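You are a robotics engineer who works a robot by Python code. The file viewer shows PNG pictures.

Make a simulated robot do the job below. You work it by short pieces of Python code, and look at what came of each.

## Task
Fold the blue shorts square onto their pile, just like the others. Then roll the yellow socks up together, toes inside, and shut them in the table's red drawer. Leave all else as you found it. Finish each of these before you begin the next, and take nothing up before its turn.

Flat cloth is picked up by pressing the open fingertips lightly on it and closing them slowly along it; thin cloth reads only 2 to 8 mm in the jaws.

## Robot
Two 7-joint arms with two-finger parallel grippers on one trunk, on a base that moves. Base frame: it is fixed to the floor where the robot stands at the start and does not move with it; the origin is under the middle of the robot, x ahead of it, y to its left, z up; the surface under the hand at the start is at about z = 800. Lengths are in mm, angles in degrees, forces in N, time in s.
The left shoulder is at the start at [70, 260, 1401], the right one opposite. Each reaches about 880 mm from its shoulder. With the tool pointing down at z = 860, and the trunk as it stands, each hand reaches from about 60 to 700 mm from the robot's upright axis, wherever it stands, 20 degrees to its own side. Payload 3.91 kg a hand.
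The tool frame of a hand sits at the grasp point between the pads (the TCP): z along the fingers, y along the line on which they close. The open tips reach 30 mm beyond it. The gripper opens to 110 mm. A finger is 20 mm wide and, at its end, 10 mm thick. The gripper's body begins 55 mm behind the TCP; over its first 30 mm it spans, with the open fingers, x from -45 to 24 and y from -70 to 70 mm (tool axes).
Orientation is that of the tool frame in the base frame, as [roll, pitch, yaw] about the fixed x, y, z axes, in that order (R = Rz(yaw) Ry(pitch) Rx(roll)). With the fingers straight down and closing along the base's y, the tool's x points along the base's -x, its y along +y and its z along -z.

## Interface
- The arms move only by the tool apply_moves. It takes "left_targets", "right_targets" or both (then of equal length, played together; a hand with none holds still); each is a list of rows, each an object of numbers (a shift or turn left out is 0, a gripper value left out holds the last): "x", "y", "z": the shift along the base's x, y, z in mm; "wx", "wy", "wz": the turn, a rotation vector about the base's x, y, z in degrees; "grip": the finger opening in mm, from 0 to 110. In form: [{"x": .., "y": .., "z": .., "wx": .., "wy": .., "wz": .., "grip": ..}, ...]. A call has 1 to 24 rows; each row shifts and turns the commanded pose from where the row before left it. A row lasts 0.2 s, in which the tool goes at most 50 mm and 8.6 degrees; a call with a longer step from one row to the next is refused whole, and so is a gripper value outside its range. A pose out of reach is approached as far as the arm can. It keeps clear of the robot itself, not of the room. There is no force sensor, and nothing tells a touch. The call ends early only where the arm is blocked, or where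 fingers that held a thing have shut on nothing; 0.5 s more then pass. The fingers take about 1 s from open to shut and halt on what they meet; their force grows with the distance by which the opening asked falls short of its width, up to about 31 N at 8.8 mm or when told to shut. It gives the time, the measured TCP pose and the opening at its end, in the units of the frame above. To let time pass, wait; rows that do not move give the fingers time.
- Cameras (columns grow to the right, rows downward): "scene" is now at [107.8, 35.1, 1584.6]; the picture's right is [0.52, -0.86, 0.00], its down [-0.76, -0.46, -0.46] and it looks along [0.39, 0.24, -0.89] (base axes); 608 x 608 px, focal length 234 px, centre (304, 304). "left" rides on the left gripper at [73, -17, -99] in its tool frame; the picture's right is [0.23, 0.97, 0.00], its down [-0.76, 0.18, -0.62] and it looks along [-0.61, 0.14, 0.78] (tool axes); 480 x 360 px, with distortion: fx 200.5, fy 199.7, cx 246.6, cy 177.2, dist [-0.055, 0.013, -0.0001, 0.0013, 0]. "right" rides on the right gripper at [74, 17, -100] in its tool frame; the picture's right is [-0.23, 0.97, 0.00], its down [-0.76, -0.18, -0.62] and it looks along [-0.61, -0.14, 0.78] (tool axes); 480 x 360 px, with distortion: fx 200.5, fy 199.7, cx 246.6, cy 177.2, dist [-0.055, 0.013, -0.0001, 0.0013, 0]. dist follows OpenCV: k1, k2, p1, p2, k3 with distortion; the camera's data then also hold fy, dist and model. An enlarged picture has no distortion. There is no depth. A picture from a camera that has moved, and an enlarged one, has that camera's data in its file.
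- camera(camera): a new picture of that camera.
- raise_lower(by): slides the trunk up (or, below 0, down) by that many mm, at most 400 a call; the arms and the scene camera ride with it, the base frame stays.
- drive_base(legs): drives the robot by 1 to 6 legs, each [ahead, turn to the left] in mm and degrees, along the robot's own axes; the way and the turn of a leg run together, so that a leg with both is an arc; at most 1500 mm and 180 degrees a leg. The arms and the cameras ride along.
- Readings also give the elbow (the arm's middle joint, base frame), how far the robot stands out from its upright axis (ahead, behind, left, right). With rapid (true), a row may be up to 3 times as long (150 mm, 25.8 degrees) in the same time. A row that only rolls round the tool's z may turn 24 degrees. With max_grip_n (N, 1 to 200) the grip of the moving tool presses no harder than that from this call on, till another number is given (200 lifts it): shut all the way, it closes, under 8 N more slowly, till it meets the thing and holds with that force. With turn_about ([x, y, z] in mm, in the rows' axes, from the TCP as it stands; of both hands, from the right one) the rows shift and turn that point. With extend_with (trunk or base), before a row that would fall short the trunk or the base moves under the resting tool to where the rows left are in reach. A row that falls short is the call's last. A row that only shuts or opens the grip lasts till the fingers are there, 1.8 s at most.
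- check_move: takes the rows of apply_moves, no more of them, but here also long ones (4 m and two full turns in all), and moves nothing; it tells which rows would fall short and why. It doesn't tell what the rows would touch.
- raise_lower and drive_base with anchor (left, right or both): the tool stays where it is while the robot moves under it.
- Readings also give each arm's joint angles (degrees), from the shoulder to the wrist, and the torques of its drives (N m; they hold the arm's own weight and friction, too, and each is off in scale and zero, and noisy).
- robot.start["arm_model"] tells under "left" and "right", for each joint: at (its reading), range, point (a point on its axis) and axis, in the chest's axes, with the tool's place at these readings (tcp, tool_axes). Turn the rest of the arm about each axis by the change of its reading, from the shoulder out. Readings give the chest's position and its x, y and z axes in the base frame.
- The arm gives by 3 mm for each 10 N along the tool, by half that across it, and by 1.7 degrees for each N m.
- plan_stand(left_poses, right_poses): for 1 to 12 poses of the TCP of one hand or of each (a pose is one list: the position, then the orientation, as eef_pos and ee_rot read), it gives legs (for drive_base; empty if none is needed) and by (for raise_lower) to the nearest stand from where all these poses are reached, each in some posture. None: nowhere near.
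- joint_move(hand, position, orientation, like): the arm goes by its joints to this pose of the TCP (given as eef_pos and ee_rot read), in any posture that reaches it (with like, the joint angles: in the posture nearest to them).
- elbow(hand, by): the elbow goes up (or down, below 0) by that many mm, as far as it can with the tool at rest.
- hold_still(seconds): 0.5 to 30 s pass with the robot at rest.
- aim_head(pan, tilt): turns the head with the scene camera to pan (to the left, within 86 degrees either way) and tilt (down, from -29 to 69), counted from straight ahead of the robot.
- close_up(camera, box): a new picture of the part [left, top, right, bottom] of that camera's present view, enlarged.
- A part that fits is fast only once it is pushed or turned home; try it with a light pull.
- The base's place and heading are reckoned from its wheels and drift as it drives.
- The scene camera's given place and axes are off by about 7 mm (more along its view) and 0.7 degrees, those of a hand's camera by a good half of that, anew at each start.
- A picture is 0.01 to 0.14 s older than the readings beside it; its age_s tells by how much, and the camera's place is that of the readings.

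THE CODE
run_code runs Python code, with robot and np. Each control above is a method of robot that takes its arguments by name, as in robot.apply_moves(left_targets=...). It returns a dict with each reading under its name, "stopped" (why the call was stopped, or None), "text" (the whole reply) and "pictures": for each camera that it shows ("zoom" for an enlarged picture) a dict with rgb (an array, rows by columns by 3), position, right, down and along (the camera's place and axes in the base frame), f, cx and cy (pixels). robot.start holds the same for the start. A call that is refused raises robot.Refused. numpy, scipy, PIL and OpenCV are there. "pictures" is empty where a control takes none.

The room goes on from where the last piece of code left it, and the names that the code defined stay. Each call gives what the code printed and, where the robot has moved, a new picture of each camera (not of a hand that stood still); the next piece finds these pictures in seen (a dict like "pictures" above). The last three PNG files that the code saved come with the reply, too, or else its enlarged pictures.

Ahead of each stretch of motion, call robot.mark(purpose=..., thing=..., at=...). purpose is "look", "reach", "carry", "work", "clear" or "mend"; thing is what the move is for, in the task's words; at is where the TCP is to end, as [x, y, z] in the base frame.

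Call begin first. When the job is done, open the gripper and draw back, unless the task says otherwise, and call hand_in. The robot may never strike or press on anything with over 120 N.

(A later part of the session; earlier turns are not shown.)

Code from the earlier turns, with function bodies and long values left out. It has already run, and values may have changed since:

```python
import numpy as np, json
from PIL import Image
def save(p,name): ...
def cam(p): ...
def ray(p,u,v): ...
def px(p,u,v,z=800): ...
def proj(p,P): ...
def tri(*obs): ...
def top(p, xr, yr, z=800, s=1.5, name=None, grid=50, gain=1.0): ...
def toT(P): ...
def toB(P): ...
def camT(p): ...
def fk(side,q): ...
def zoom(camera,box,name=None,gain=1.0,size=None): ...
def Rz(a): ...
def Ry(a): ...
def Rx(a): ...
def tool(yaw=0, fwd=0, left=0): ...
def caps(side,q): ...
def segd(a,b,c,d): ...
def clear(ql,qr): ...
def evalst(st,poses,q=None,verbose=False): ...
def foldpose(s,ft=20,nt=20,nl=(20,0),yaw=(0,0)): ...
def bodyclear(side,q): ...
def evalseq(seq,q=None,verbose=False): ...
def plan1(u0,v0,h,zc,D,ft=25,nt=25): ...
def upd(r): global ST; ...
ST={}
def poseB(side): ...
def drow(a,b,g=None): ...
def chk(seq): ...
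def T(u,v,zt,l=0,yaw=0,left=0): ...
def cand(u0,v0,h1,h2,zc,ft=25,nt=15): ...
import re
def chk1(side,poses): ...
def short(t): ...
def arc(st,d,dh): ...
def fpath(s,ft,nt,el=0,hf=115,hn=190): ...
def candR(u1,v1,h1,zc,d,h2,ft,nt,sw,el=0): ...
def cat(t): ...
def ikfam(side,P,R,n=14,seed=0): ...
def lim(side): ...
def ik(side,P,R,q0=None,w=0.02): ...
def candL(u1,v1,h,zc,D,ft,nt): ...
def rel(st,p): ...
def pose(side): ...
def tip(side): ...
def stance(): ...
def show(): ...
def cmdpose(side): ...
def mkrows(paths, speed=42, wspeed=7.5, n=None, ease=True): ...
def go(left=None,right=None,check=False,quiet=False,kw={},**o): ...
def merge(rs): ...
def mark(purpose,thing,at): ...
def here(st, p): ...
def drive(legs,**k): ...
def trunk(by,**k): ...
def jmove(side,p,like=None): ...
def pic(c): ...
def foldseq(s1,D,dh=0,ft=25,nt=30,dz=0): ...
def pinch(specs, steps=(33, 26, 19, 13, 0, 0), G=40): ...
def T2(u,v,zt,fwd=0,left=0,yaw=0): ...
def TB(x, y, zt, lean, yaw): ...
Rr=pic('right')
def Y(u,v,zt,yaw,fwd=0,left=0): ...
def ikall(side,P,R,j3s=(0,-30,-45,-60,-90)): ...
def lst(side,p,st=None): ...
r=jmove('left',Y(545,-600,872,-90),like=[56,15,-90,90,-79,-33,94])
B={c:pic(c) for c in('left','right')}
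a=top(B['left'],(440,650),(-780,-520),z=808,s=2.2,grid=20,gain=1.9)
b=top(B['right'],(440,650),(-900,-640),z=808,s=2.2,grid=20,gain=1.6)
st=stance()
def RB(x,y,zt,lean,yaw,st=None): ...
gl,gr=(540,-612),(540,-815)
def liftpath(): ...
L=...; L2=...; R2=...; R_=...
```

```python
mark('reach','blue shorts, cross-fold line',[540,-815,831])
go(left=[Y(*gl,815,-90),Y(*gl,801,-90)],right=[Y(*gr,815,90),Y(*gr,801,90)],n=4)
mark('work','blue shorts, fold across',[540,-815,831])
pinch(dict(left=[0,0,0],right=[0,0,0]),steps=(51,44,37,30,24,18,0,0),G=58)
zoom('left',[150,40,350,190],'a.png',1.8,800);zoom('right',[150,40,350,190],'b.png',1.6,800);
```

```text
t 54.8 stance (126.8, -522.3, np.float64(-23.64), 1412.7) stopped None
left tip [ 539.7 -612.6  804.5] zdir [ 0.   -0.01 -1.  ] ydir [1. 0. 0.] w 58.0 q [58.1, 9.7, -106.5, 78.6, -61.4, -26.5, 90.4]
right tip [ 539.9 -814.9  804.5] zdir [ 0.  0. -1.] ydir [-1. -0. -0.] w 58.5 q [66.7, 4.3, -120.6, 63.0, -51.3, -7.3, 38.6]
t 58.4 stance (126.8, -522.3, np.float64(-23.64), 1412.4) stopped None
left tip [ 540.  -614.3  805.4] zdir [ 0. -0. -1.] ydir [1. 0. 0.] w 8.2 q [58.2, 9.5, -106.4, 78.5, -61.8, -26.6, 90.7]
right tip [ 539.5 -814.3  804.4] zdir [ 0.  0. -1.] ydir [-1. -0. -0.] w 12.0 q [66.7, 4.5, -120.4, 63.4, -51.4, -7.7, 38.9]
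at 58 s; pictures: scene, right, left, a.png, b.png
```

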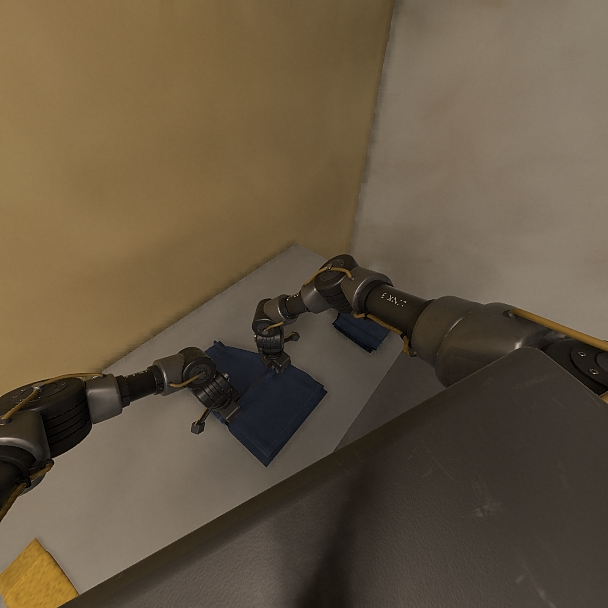

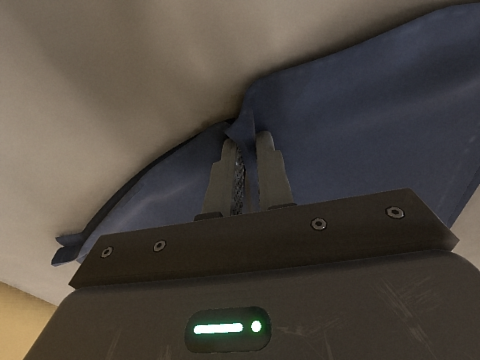

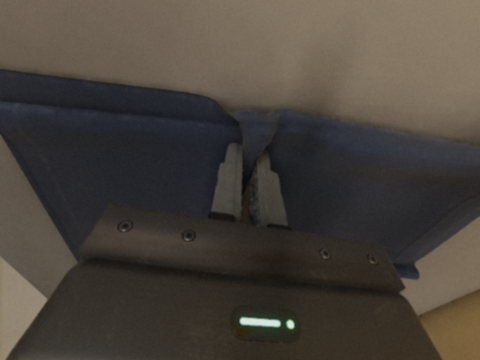

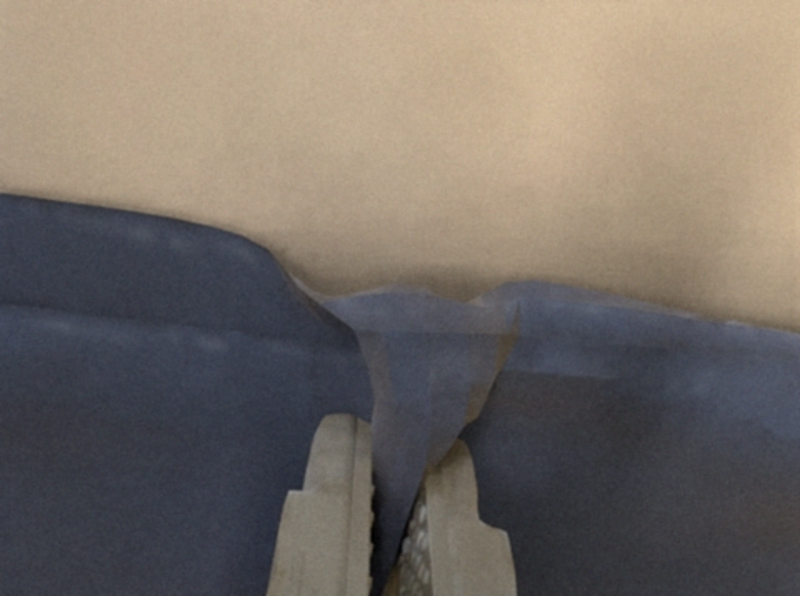

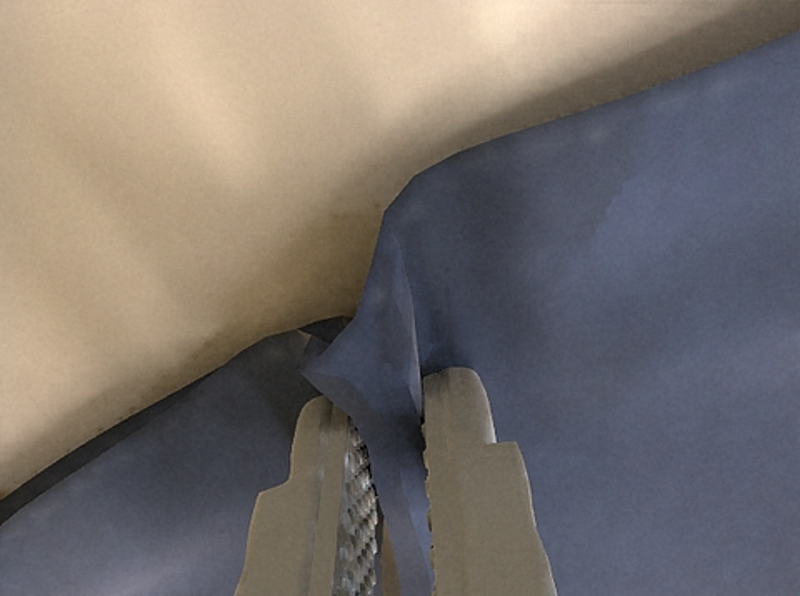

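```python
mark('work','blue shorts, fold across',[545,-815,980])
go(left=[Y(*gl,870,-90,3),Y(545,gl[1],950,-90,12)],right=[Y(*gr,870,90,3),Y(545,gr[1],950,90,12)],speed=30)
```

```text
t 60.1 stance (126.8, -522.3, np.float64(-23.64), 1411.9) stopped None
left tip [ 544.9 -612.1  949.9] zdir [ 0.2  -0.   -0.98] ydir [0.98 0.   0.2 ] w 8.0 q [82.6, 3.4, -119.6, 108.8, -71.1, -25.8, 130.0]
right tip [ 545.  -815.3  950.9] zdir [ 0.2   0.   -0.98] ydir [-0.98 -0.   -0.2 ] w 11.8 q [81.9, 15.6, -114.8, 98.9, -57.9, -21.6, 56.6]
at 60 s; pictures: scene, right, left
```

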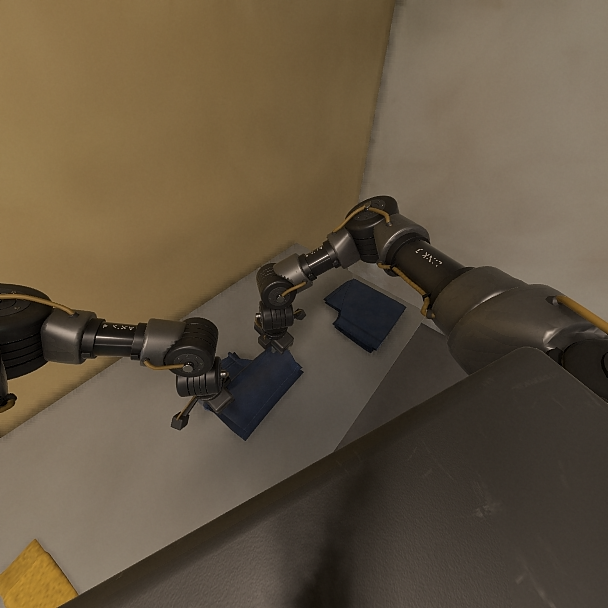

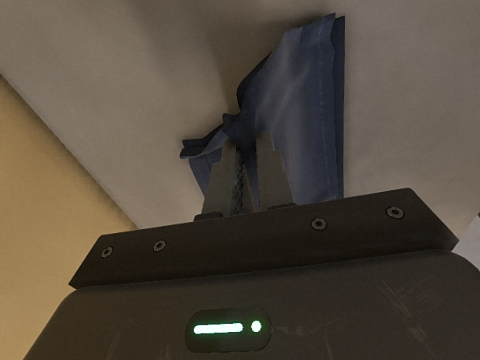

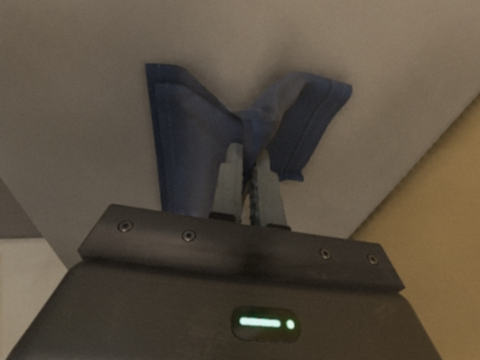

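```python
Sx=pic('scene')
print('table corner',px(Sx,421,323),px(Sx,335,451),'far',px(Sx,296,241))
L=[Y(560,gl[1],1060,-90,26),RB(560,101.5,1165,38,-90)]
R_=[Y(560,gr[1],1060,90,26),RB(560,-101.5,1165,38,90)]
mark('carry','blue shorts',R_[-1][0])
if go(left=L,right=R_,check=True,speed=32): go(left=L,right=R_,speed=32)
print(ST['stands out'],toT(ST['left_elbow']),toT(ST['right_elbow']))
```

```text
table corner [  233.5 -1363.8   800. ] [ 230.5 -748.1  800. ] far [ 1028.9 -1444.9   800. ]
10 rows: every row is in reach
t 63.6 stance (126.8, -522.3, np.float64(-23.64), 1411.9) stopped None
left tip [ 679.8 -653.6 1164.5] zdir [ 0.56 -0.25 -0.79] ydir [ 0.72 -0.32  0.61] w 7.5 q [114.5, 6.4, -124.4, 120.0, -64.2, -29.0, 110.9]
right tip [ 598.9 -839.4 1165.3] zdir [ 0.56 -0.25 -0.79] ydir [-0.72  0.31 -0.62] w 10.5 q [110.8, 8.5, -118.7, 119.5, -70.3, -29.9, 109.9]
[570.0, 280.0, 360.0, 370.0] [ 623.9 -438.1 1553. ] [ 402.3 -958.9 1533. ]
at 64 s; pictures: scene, right, left
```

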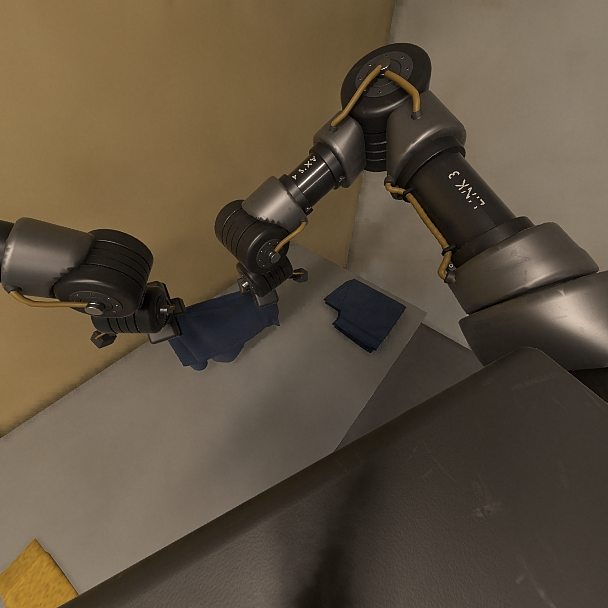

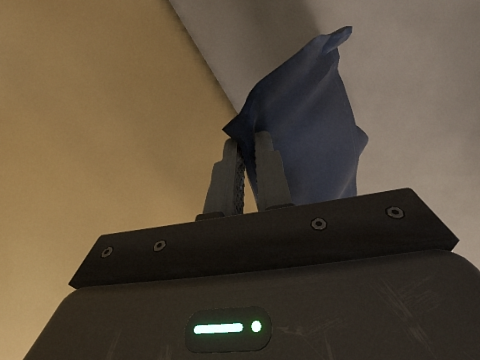

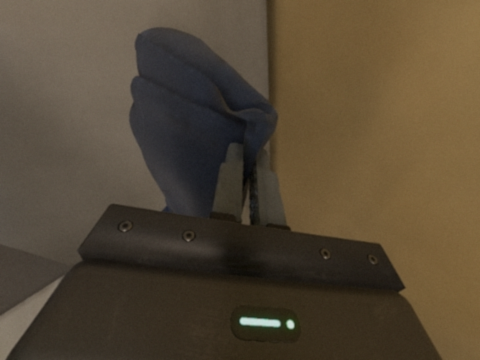

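```python
Zs=camT(zoom('scene',[150,260,300,400],'a.png',2.0,1000))
Sx=pic('scene')
print('corner',px(Sx,425,313),'end',px(Sx,352,271),'wall',px(Sx,423,323,0),px(Sx,468,347,0))
for nm,uv in dict(fold_near=(406,307),fold_far=(353,279),waist_near=(370,351),waist_far=(333,323),leg=(324,299)).items(): print(nm,px(Sx,*uv,825))
```

```text
corner [  243.2 -1426.9   800. ] end [  637.  -1443.5   800. ] wall [  228.2 -2123.      0. ] [ -130.1 -2134.1     0. ]
fold_near [  318.3 -1379.    825. ]
fold_far [  588.7 -1373.    825. ]
waist_near [  323.7 -1089.8   825. ]
waist_far [  505.3 -1101.1   825. ]
leg [  614.3 -1179.7   825. ]
at 68 s; pictures: a.png
```

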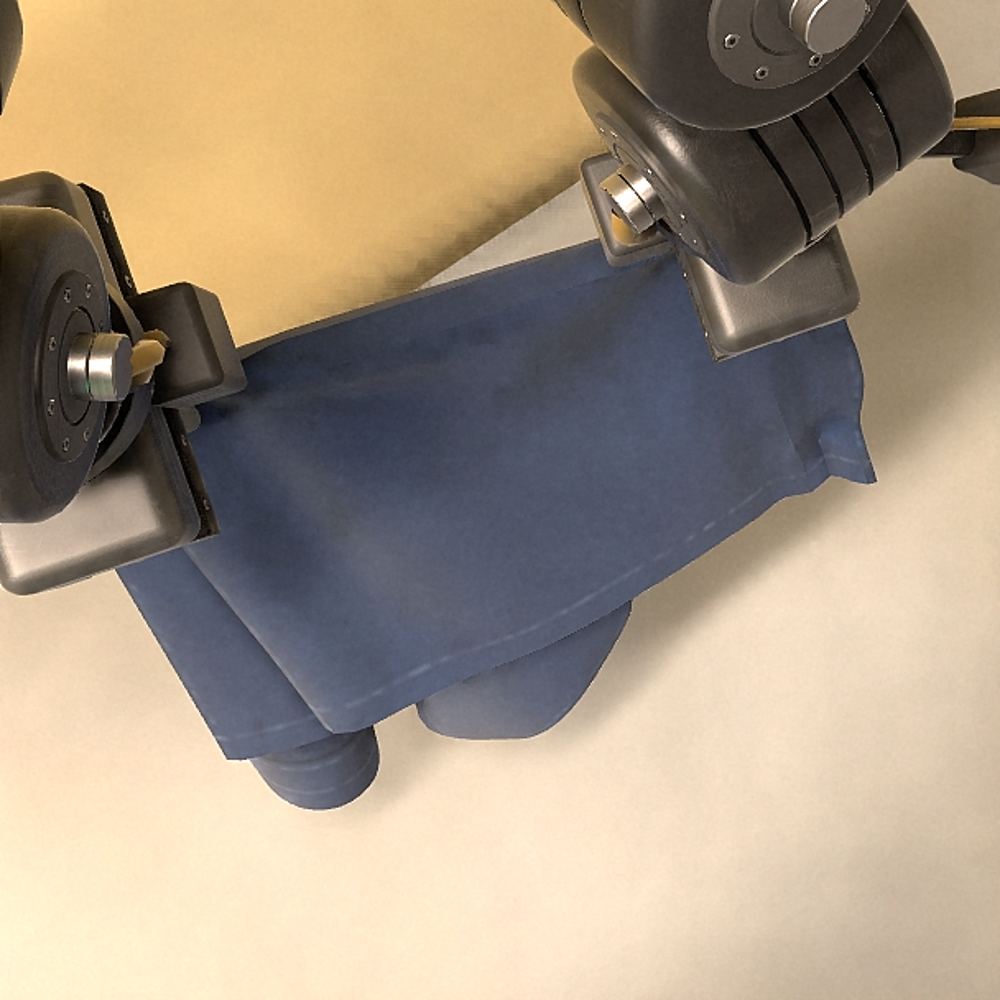

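```python
s=stance(); legs=[(0,76.3-s[2]),(-800,0)]
mark('carry','blue shorts',[450,-1100,1190])
drive(legs)
Sx=pic('scene'); top(Sx,(0,1100),(-1500,400),z=802,s=.6,name='c.png',grid=100,gain=1.4);
```

```text
t 80.7 stance (-21.1, -1283.2, np.float64(78.86), 1411.9) stopped stopped in leg 2: the robot was blocked (the scanner: something stands in the base's way); the commanded pose is now the measured one
left tip [ -15.  -712.4 1164.5] zdir [ 0.12  0.6  -0.79] ydir [0.15 0.77 0.61] w 7.5 q [114.5, 6.5, -124.3, 119.9, -64.2, -29.0, 110.7]
right tip [ 184.1 -750.8 1165.3] zdir [ 0.11  0.6  -0.79] ydir [-0.15 -0.77 -0.62] w 10.0 q [110.8, 8.5, -118.6, 119.4, -70.4, -30.0, 109.8]
at 81 s; pictures: scene, right, left, c.png
```

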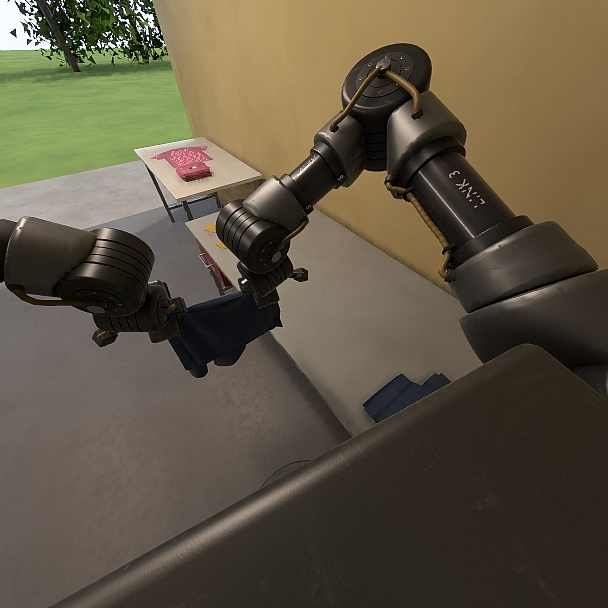

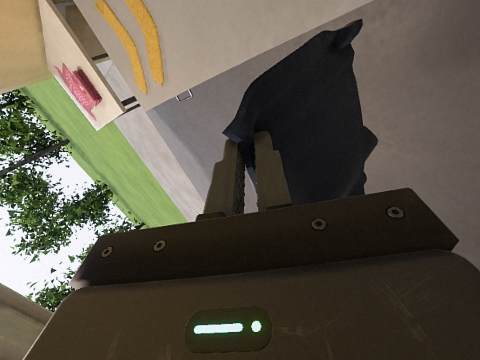

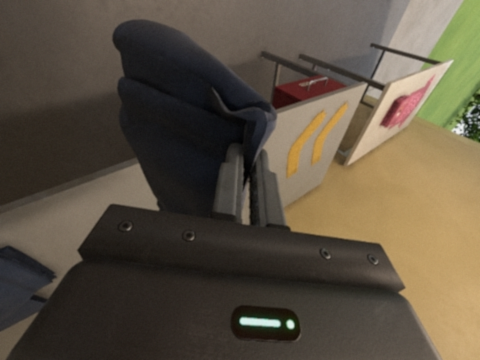

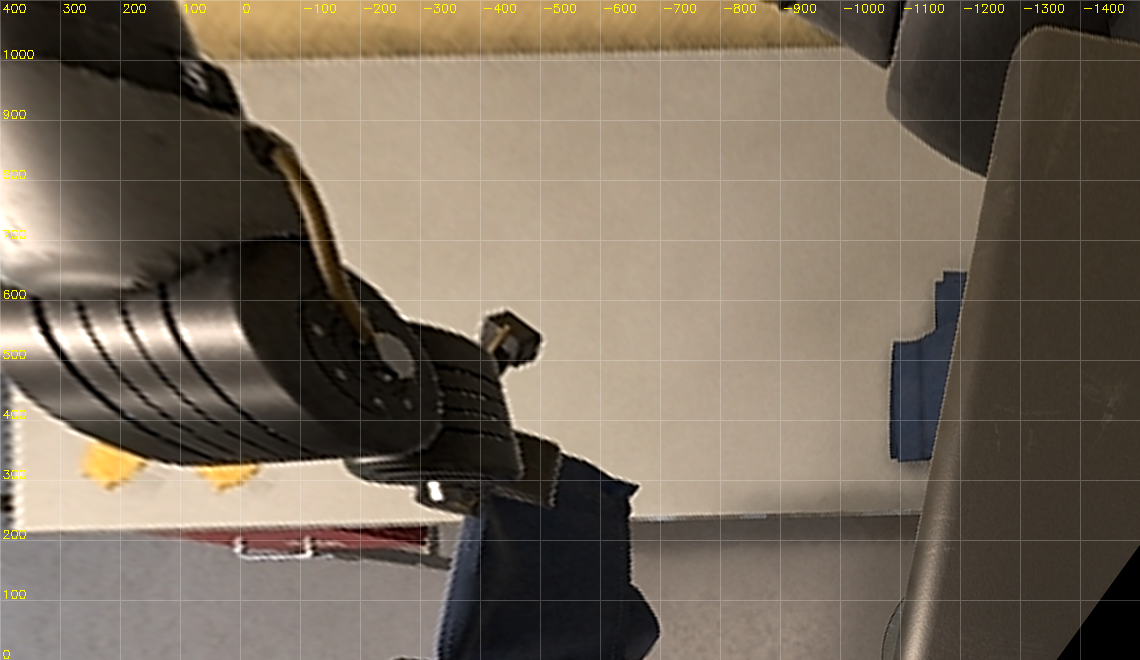

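```python
s=stance(); legs=[(-90,-28),(0,38.5),(-545,85)]
for d,dh in legs: s=arc(s,d,dh*1.02); print(np.round(s))
drive(legs)
Sx=pic('scene'); top(Sx,(-400,1100),(-1700,-200),z=802,s=.6,name='c.png',grid=100,gain=1.4);
```

```text
[  -59. -1364.    50.  1412.]
[  -59. -1364.    90.  1412.]
[  277. -1726.   176.  1412.]
t 84.2 stance (-17.5, -1283.6, np.float64(78.16), 1411.9) stopped stopped in leg 1: the robot was blocked (the scanner: something stands in the base's way); the commanded pose is now the measured one
left tip [ -10.1 -714.5 1164.2] zdir [ 0.12  0.6  -0.79] ydir [0.16 0.77 0.61] w 7.5 q [114.4, 6.5, -124.3, 119.9, -64.2, -29.0, 110.8]
right tip [ 188.5 -754.6 1165.3] zdir [ 0.12  0.6  -0.79] ydir [-0.15 -0.77 -0.62] w 10.0 q [110.8, 8.5, -118.6, 119.4, -70.4, -30.0, 109.8]
at 84 s; pictures: scene, right, left, c.png
```

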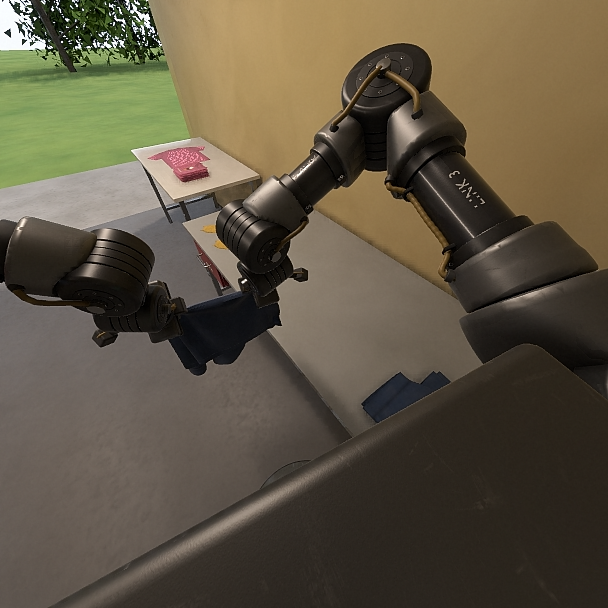

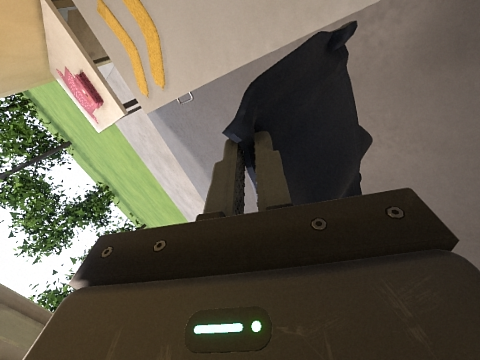

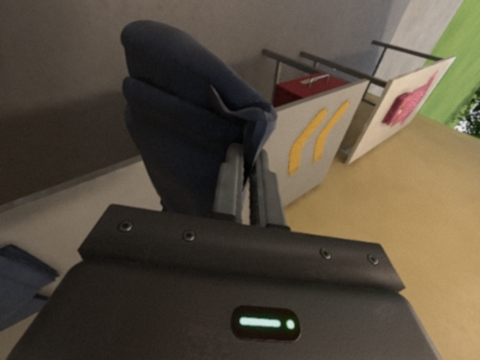

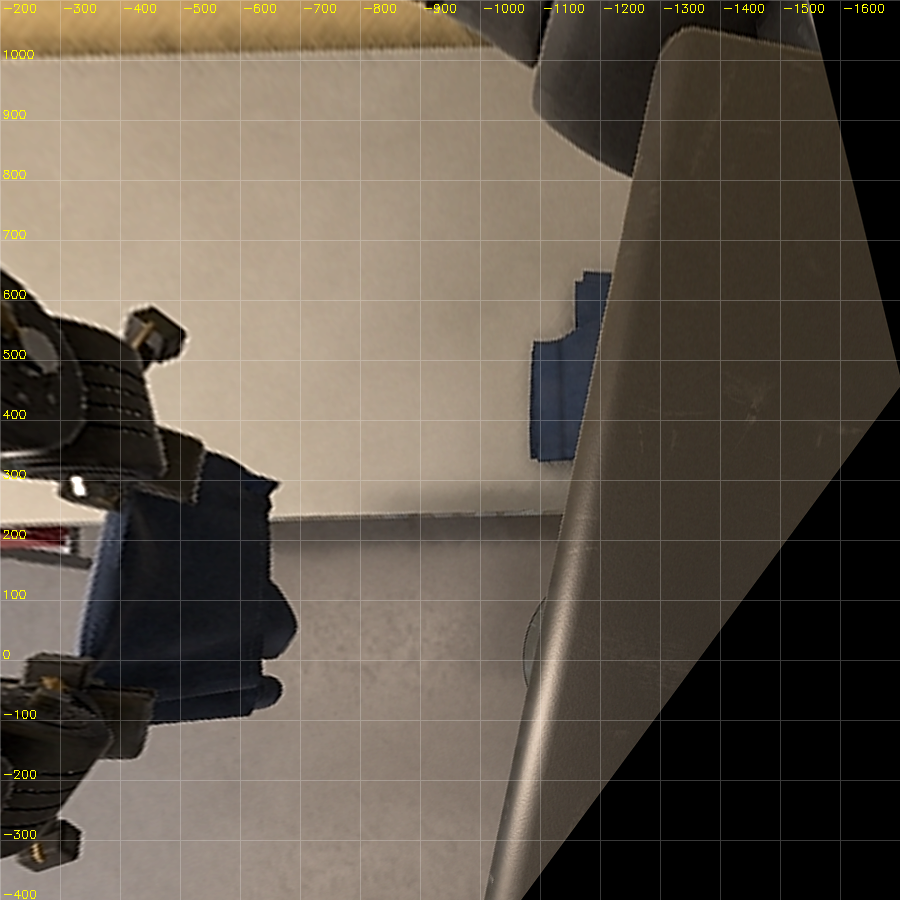

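```python
Za=camT(zoom('scene',[170,205,260,305],'a.png',1.6,900))
Zb=camT(zoom('left',[245,30,385,135],'b.png',1.8,960))
print(ST['stands out'])
```

```text
[570.0, 280.0, 360.0, 370.0]
at 87 s; pictures: a.png, b.png
```

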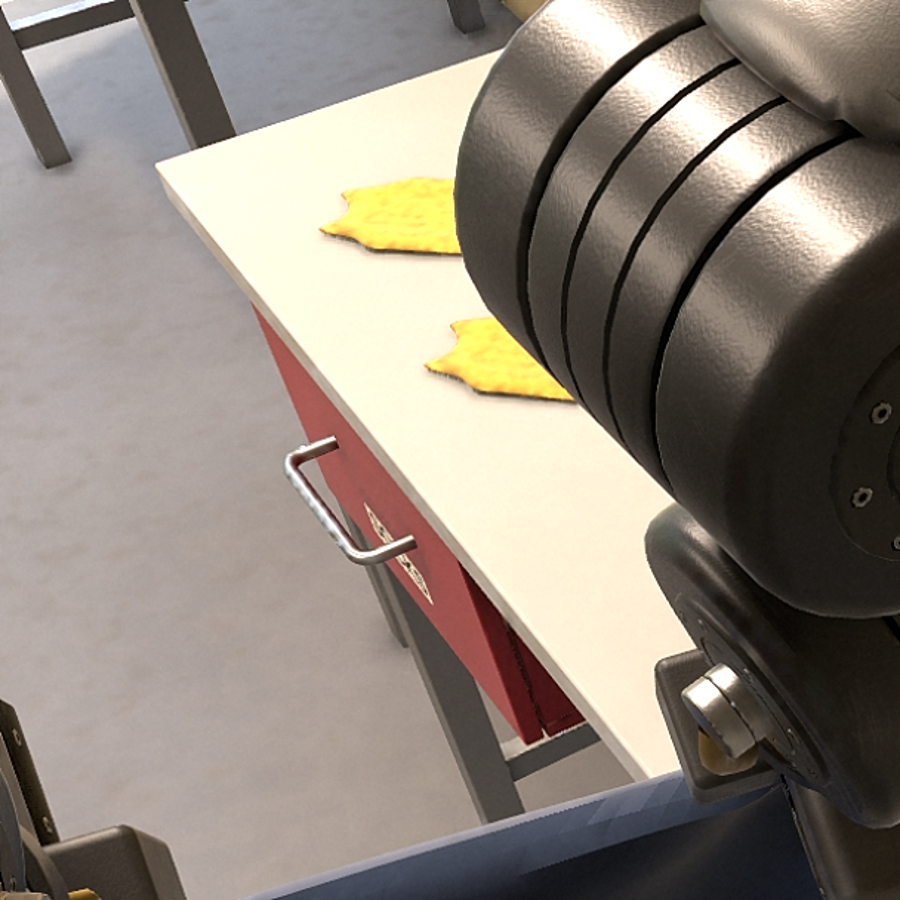

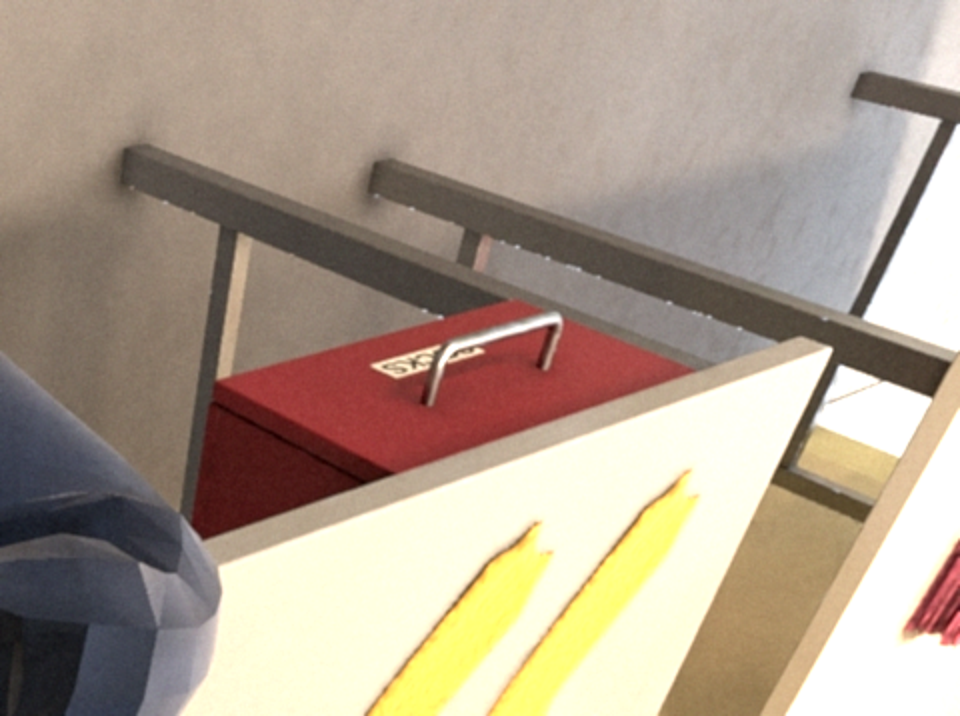

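```python
k=.5
print('corner',px(Zb,831*k,348*k,800),px(Zb,220*k,563*k,800),px(Za,156*608/900,164*608/900,800))
print('foot',px(Zb,122*k,184*k,0),px(Zb,124*k,149*k,0),px(Zb,143*k,144*k,0))
print('tri corner',tri((Zb,831*k,348*k),(Za,156*608/900,164*608/900)))
print('handle posts',tri((Zb,428*k,404*k),(Za,414*608/900,542*608/900)),tri((Zb,546*k,369*k),(Za,336*608/900,442*608/900)))
print('drawer low right corner',tri((Zb,217*k,382*k),(Za,527*608/900,744*608/900)))
Rr_=Rr
print('right leg edges at stand 3, z=400',[px(Rr,u,v,400) for u,v in((195,20),(203,20),(210,20))])
```

```text
corner [222.8 363.4 800. ] [ 236.1 -285.5  800. ] [216. 380. 800.]
foot [295.6 321.1   0. ] [261.3 318.5   0. ] [258.6 346.    0. ]
tri corner (array([216.3, 353.6, 808.7]), [5.5, 5.5])
handle posts (array([220.5, -28.7, 728.8]), [2.9, 2.9]) (array([218.1,  97.6, 729.4]), [2.9, 2.9])
drawer low right corner (array([ 222.2, -132.7,  631.5]), [1.6, 1.6])
right leg edges at stand 3, z=400 [array([  253.9, -1410.1,   400. ]), array([  268.5, -1392.1,   400. ]), array([  281.3, -1376.1,   400. ])]
at 87 s; pictures: none, as the robot has not moved
```

```python
def laypath(vf=-1368,un=360,uf=563,ln=(40,40,36)):
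    pts=[(vf+330,1135),(vf+190,1015),(vf,845)]
    return [Y(un,v,z,0,0,l) for (v,z),l in zip(pts,ln)],[Y(uf,v,z,180,0,l) for (v,z),l in zip(pts,ln)]
for stx in ((256,-1782,66,1412),(256,-1782,70,1412)):
    L,R_=laypath(); print(chk([(stx,a,b) for a,b in zip(L,R_)])['text'])
```

```text
every row is in reach
every row is in reach
at 87 s; pictures: scene
```

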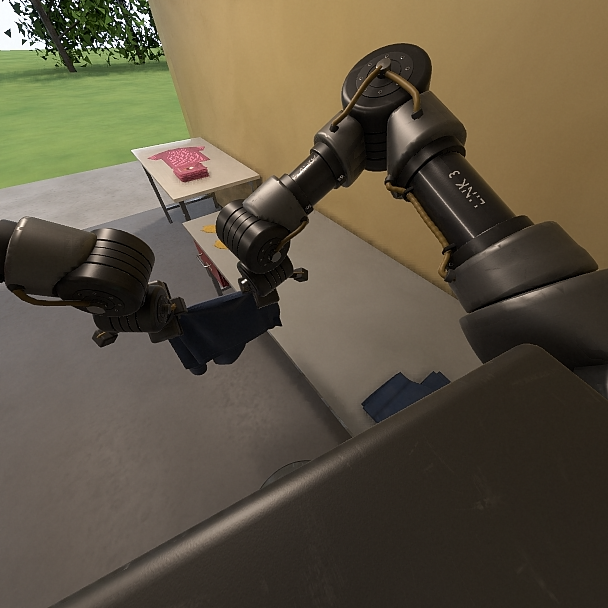

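```python
s=stance(); legs=[(0,-23),(-115,0),(0,34.5),(-435,64),(-120,0),(0,-85)]
for d,dh in legs: s=arc(s,d,dh*1.02); print(np.round(s))
drive(legs)
Sx=pic('scene'); top(Sx,(100,800),(-1600,-800),z=825,s=1.2,name='c.png',grid=50,gain=1.6);
```

```text
[  -18. -1284.    55.  1412.]
[  -84. -1377.    55.  1412.]
[  -84. -1377.    90.  1412.]
[  138. -1725.   155.  1412.]
[  246. -1775.   155.  1412.]
[  246. -1775.    68.  1412.]
t 98.8 stance (242.3, -1773.8, np.float64(68.06), 1411.9) stopped None
left tip [  356.2 -1217.3  1163.8] zdir [ 0.23  0.57 -0.79] ydir [0.3  0.73 0.61] w 7.0 q [114.2, 6.8, -124.0, 119.8, -64.4, -29.0, 110.5]
right tip [  544.1 -1292.3  1165. ] zdir [ 0.23  0.57 -0.79] ydir [-0.29 -0.73 -0.61] w 3.8 q [110.6, 8.5, -118.3, 119.1, -70.7, -29.7, 109.5]
at 99 s; pictures: scene, right, left, c.png
```

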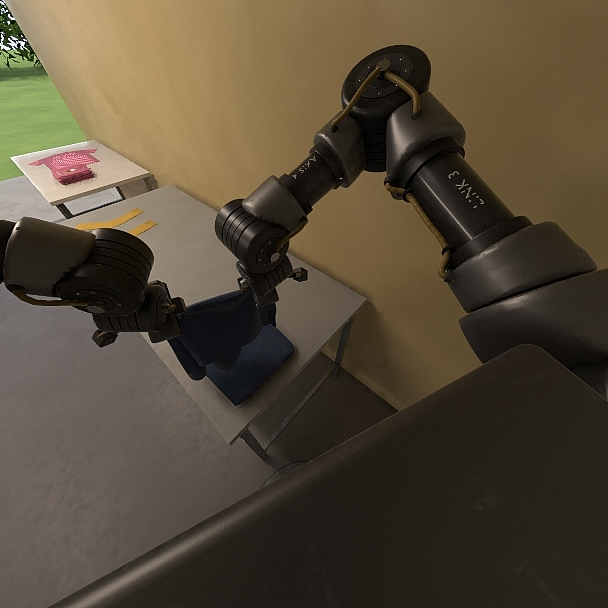

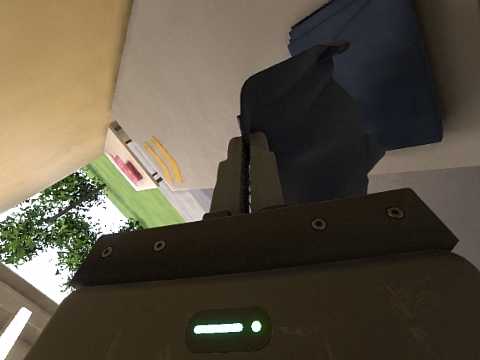

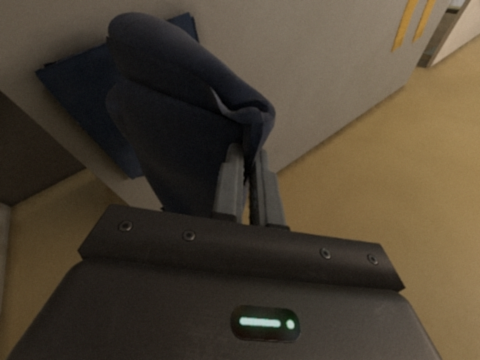

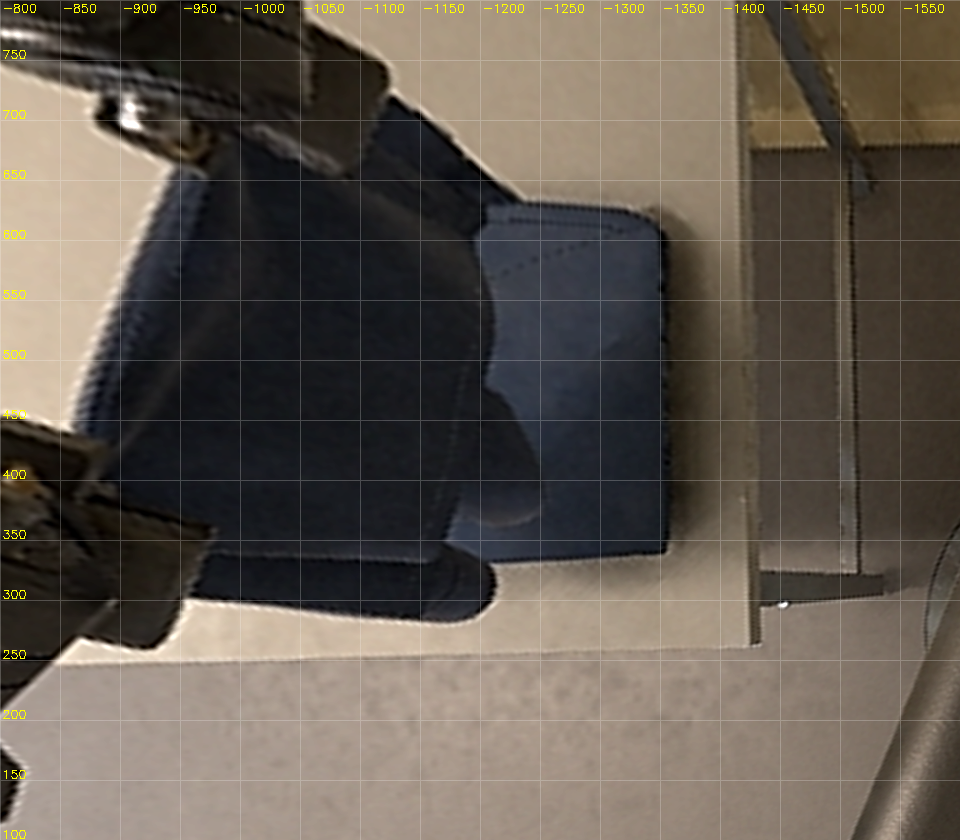

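```python
Zr=camT(zoom('right',[220,10,440,200],'a.png',3.0,1000))
Zs=camT(zoom('scene',[155,275,305,415],'b.png',2.8,1000))
Zl=camT(zoom('left',[70,0,330,200],'c.png',2.5,1000))
r=upd(robot.camera(camera='right')); print(ST['right_width'],ST['left_width'],ST['time'])
```

```text
3.8 7.0 98.8
at 104 s; pictures: a.png, b.png, c.png
```

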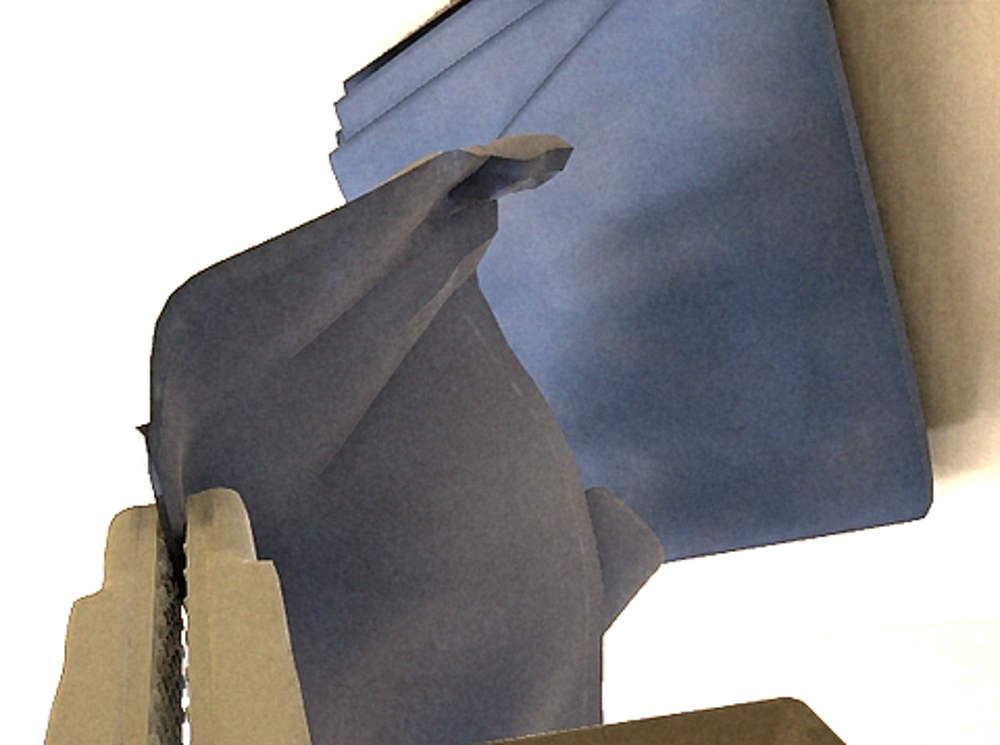

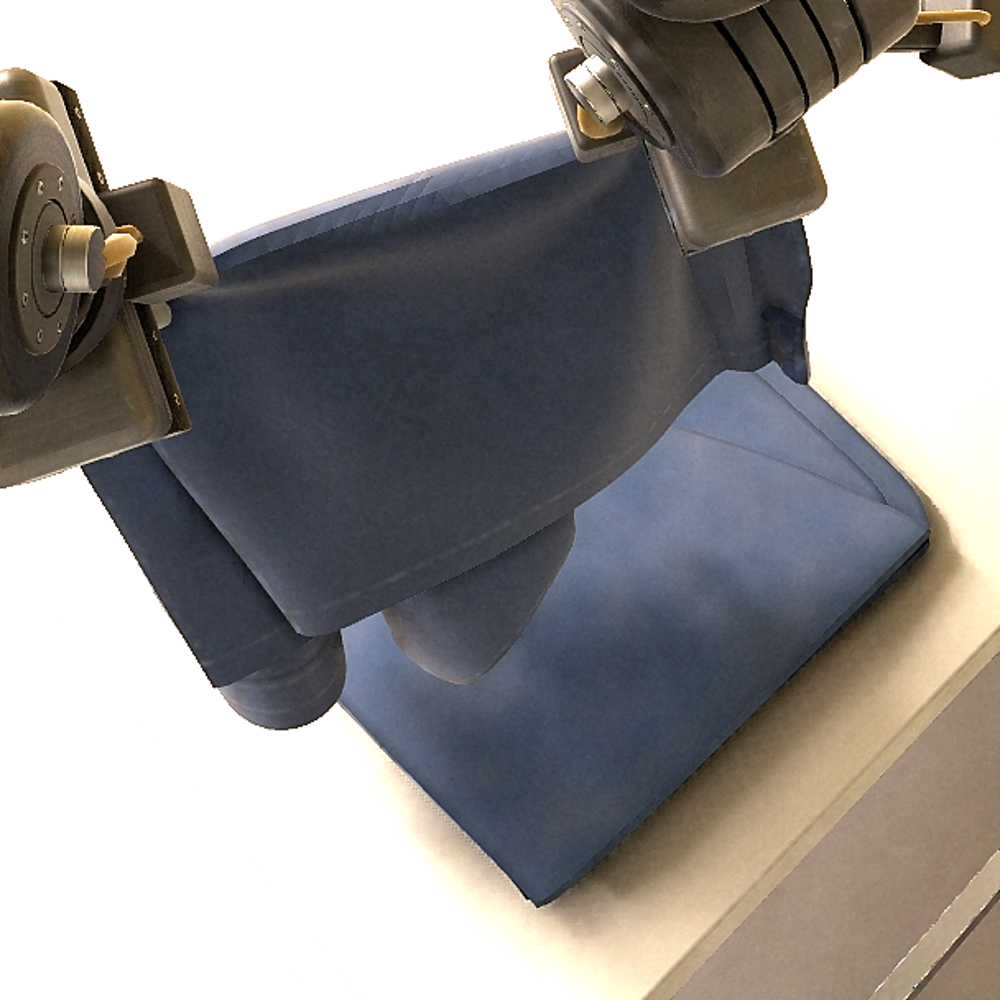

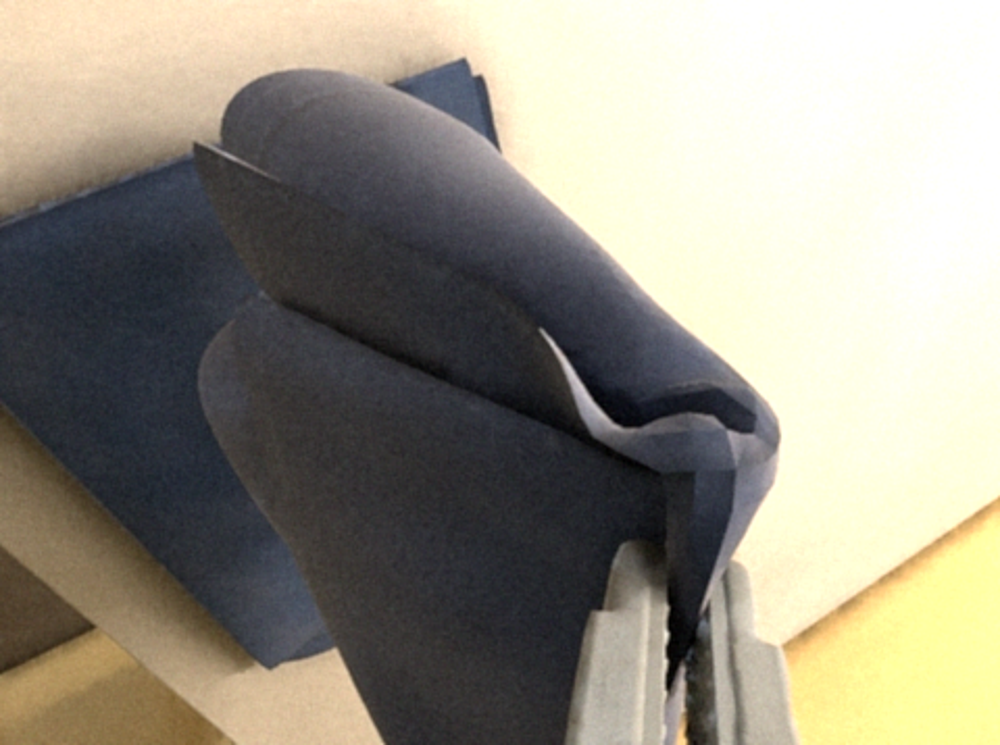

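```python
a=.48;b=.608
print('fold near',px(Zr,930*a,516*a,826),px(Zs,540*b,905*b,826),tri((Zr,930*a,516*a),(Zs,540*b,903*b)))
print('fold far',px(Zl,275*a,668*a,826),px(Zs,930*b,530*b,826),tri((Zl,275*a,668*a),(Zs,930*b,530*b)))
print('waist near',px(Zl,465*a,60*a,826),'near edge',px(Zl,0,222*a,826),px(Zr,667*a,560*a,826),'fold edge',px(Zr,828*a,0,826))
def lay(v0,l0,un=377,vf=-1342,yaw=2.0):
    pts=[(v0,1110,l0),(v0-45,1068,l0),(-1160,1020,46),(-1265,935,42),(vf,848,38)]
    c=np.array([un+101.5,vf]); Q=Rz(yaw)[:2,:2]; L=[];R_=[]
    for v,z,l in pts:
        for du,yw,out in((-101.5,0,L),(101.5,180,R_)):
            p=c+Q@np.array([du,v-vf]); P,R=Y(0,0,0,yw,0,l); R=Rz(yaw)@R; out.append((np.array([p[0],p[1],z])-30*R[:,2],R))
    return L,R_
for v0,l0 in((-1000,50),(-1020,48)):
    L,R_=lay(v0,l0); go(left=L,right=R_,check=True,speed=34)
```

```text
fold near [  338.1 -1365.5   826. ] [  339.9 -1354.3   826. ] (array([  342.1, -1362.8,   838.1]), [4.5, 4.5])
fold far [  621.4 -1345.9   826. ] [  612.9 -1349.2   826. ] (array([  615.1, -1347.3,   828.6]), [3.8, 3.8])
waist near [  335.1 -1096.3   826. ] near edge [  347.1 -1313.8   826. ] [  334.3 -1258.1   826. ] fold edge [  557.8 -1361.5   826. ]
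32 rows: every row is in reach
30 rows: every row is in reach
at 105 s; pictures: scene
```

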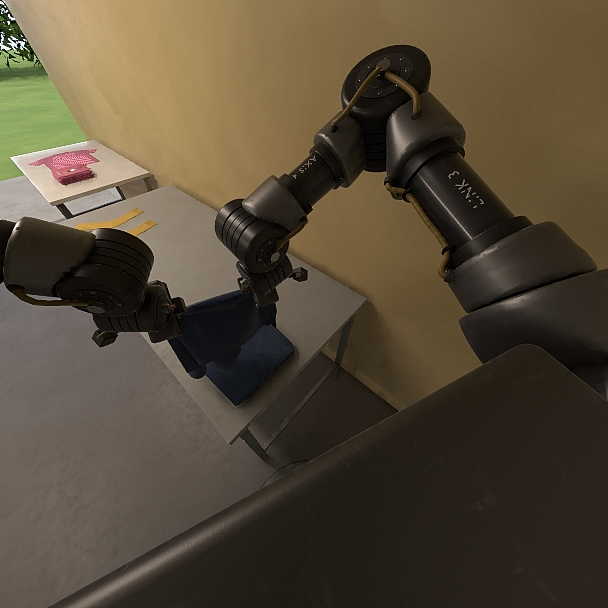

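```python
L,R_=lay(-1000,50,un=379,vf=-1343)
def up(p,dv,dz): return (p[0]+[0,dv,dz],p[1])
mark('carry','blue shorts onto their pile',R_[-1][0])
ok=go(left=[up(L[0],-40,45),L[0]],right=[up(R_[0],-40,45),R_[0]],speed=36,quiet=True)
print(ST['left_width'],ST['right_width'])
mid=[pic('left'),pic('right')]
Image.fromarray(np.clip(np.hstack([m['rgb'] for m in mid])*1.8,0,255).astype(np.uint8)).save('b.png')
if ok and ST['right_width']>1.0: go(left=L[1:],right=R_[1:],speed=27)
Sx=pic('scene'); top(Sx,(200,750),(-1500,-900),z=835,s=1.6,name='c.png',grid=50,gain=1.8);
```

```text
7.0 3.8
t 113.9 stance (242.3, -1773.8, np.float64(68.06), 1412.2) stopped None
left tip [  379.  -1345.    848.3] zdir [-0.02  0.62 -0.78] ydir [-0.03  0.78  0.62] w 7.5 q [62.2, -17.7, -130.9, 74.1, -80.6, -48.4, 135.7]
right tip [  581.7 -1339.3   848.4] zdir [-0.02  0.62 -0.79] ydir [ 0.03 -0.79 -0.62] w 3.8 q [62.9, 29.6, -124.5, 93.6, -0.1, -42.5, 11.3]
at 114 s; pictures: scene, right, left, b.png, c.png
```

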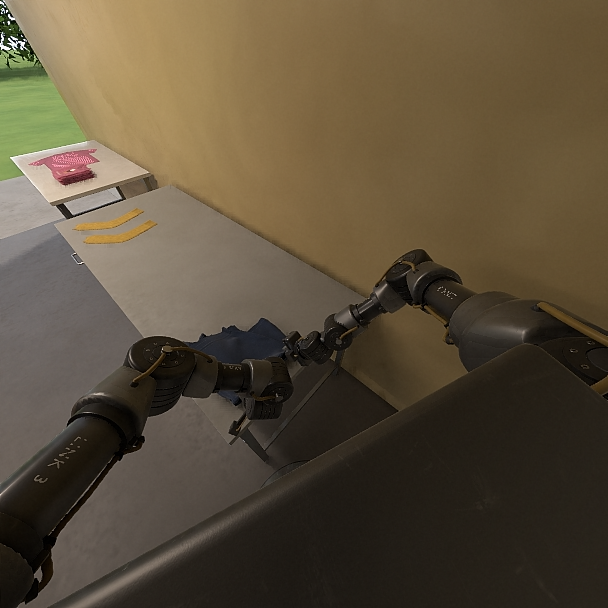

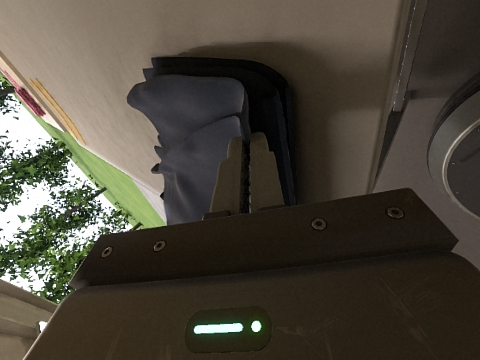

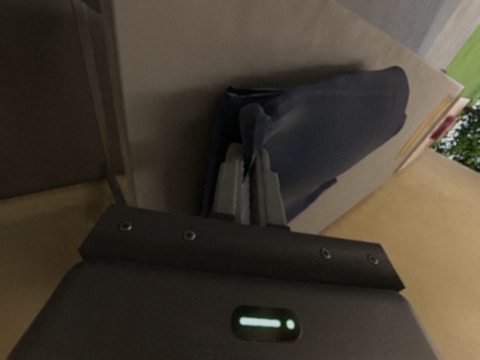

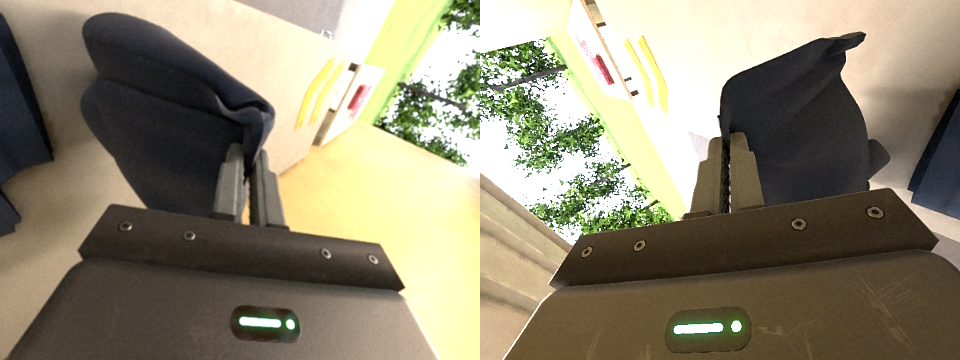

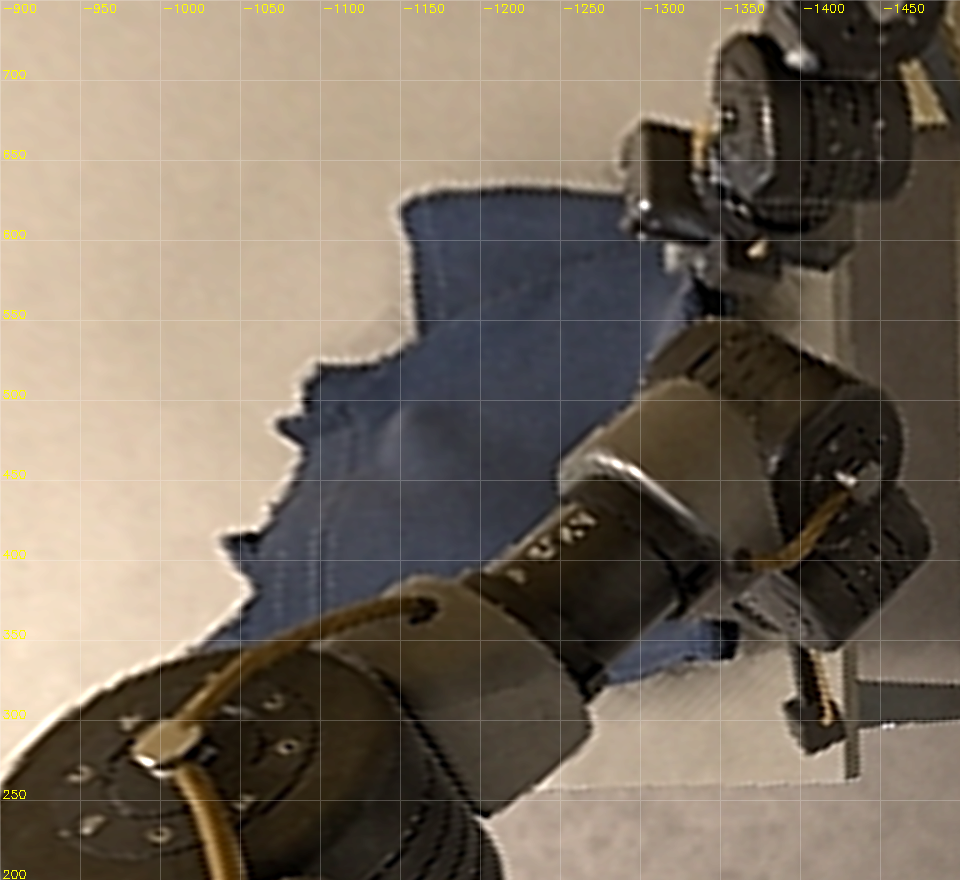

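```python
Zr=camT(zoom('right',[100,35,330,225],'a.png',2.4,1100))
Zl=camT(zoom('left',[190,50,430,230],'b.png',2.6,1100))
Zs=camT(zoom('scene',[170,300,300,430],'c.png',2.6,1000))
```

```text
at 114 s; pictures: a.png, b.png, c.png
```

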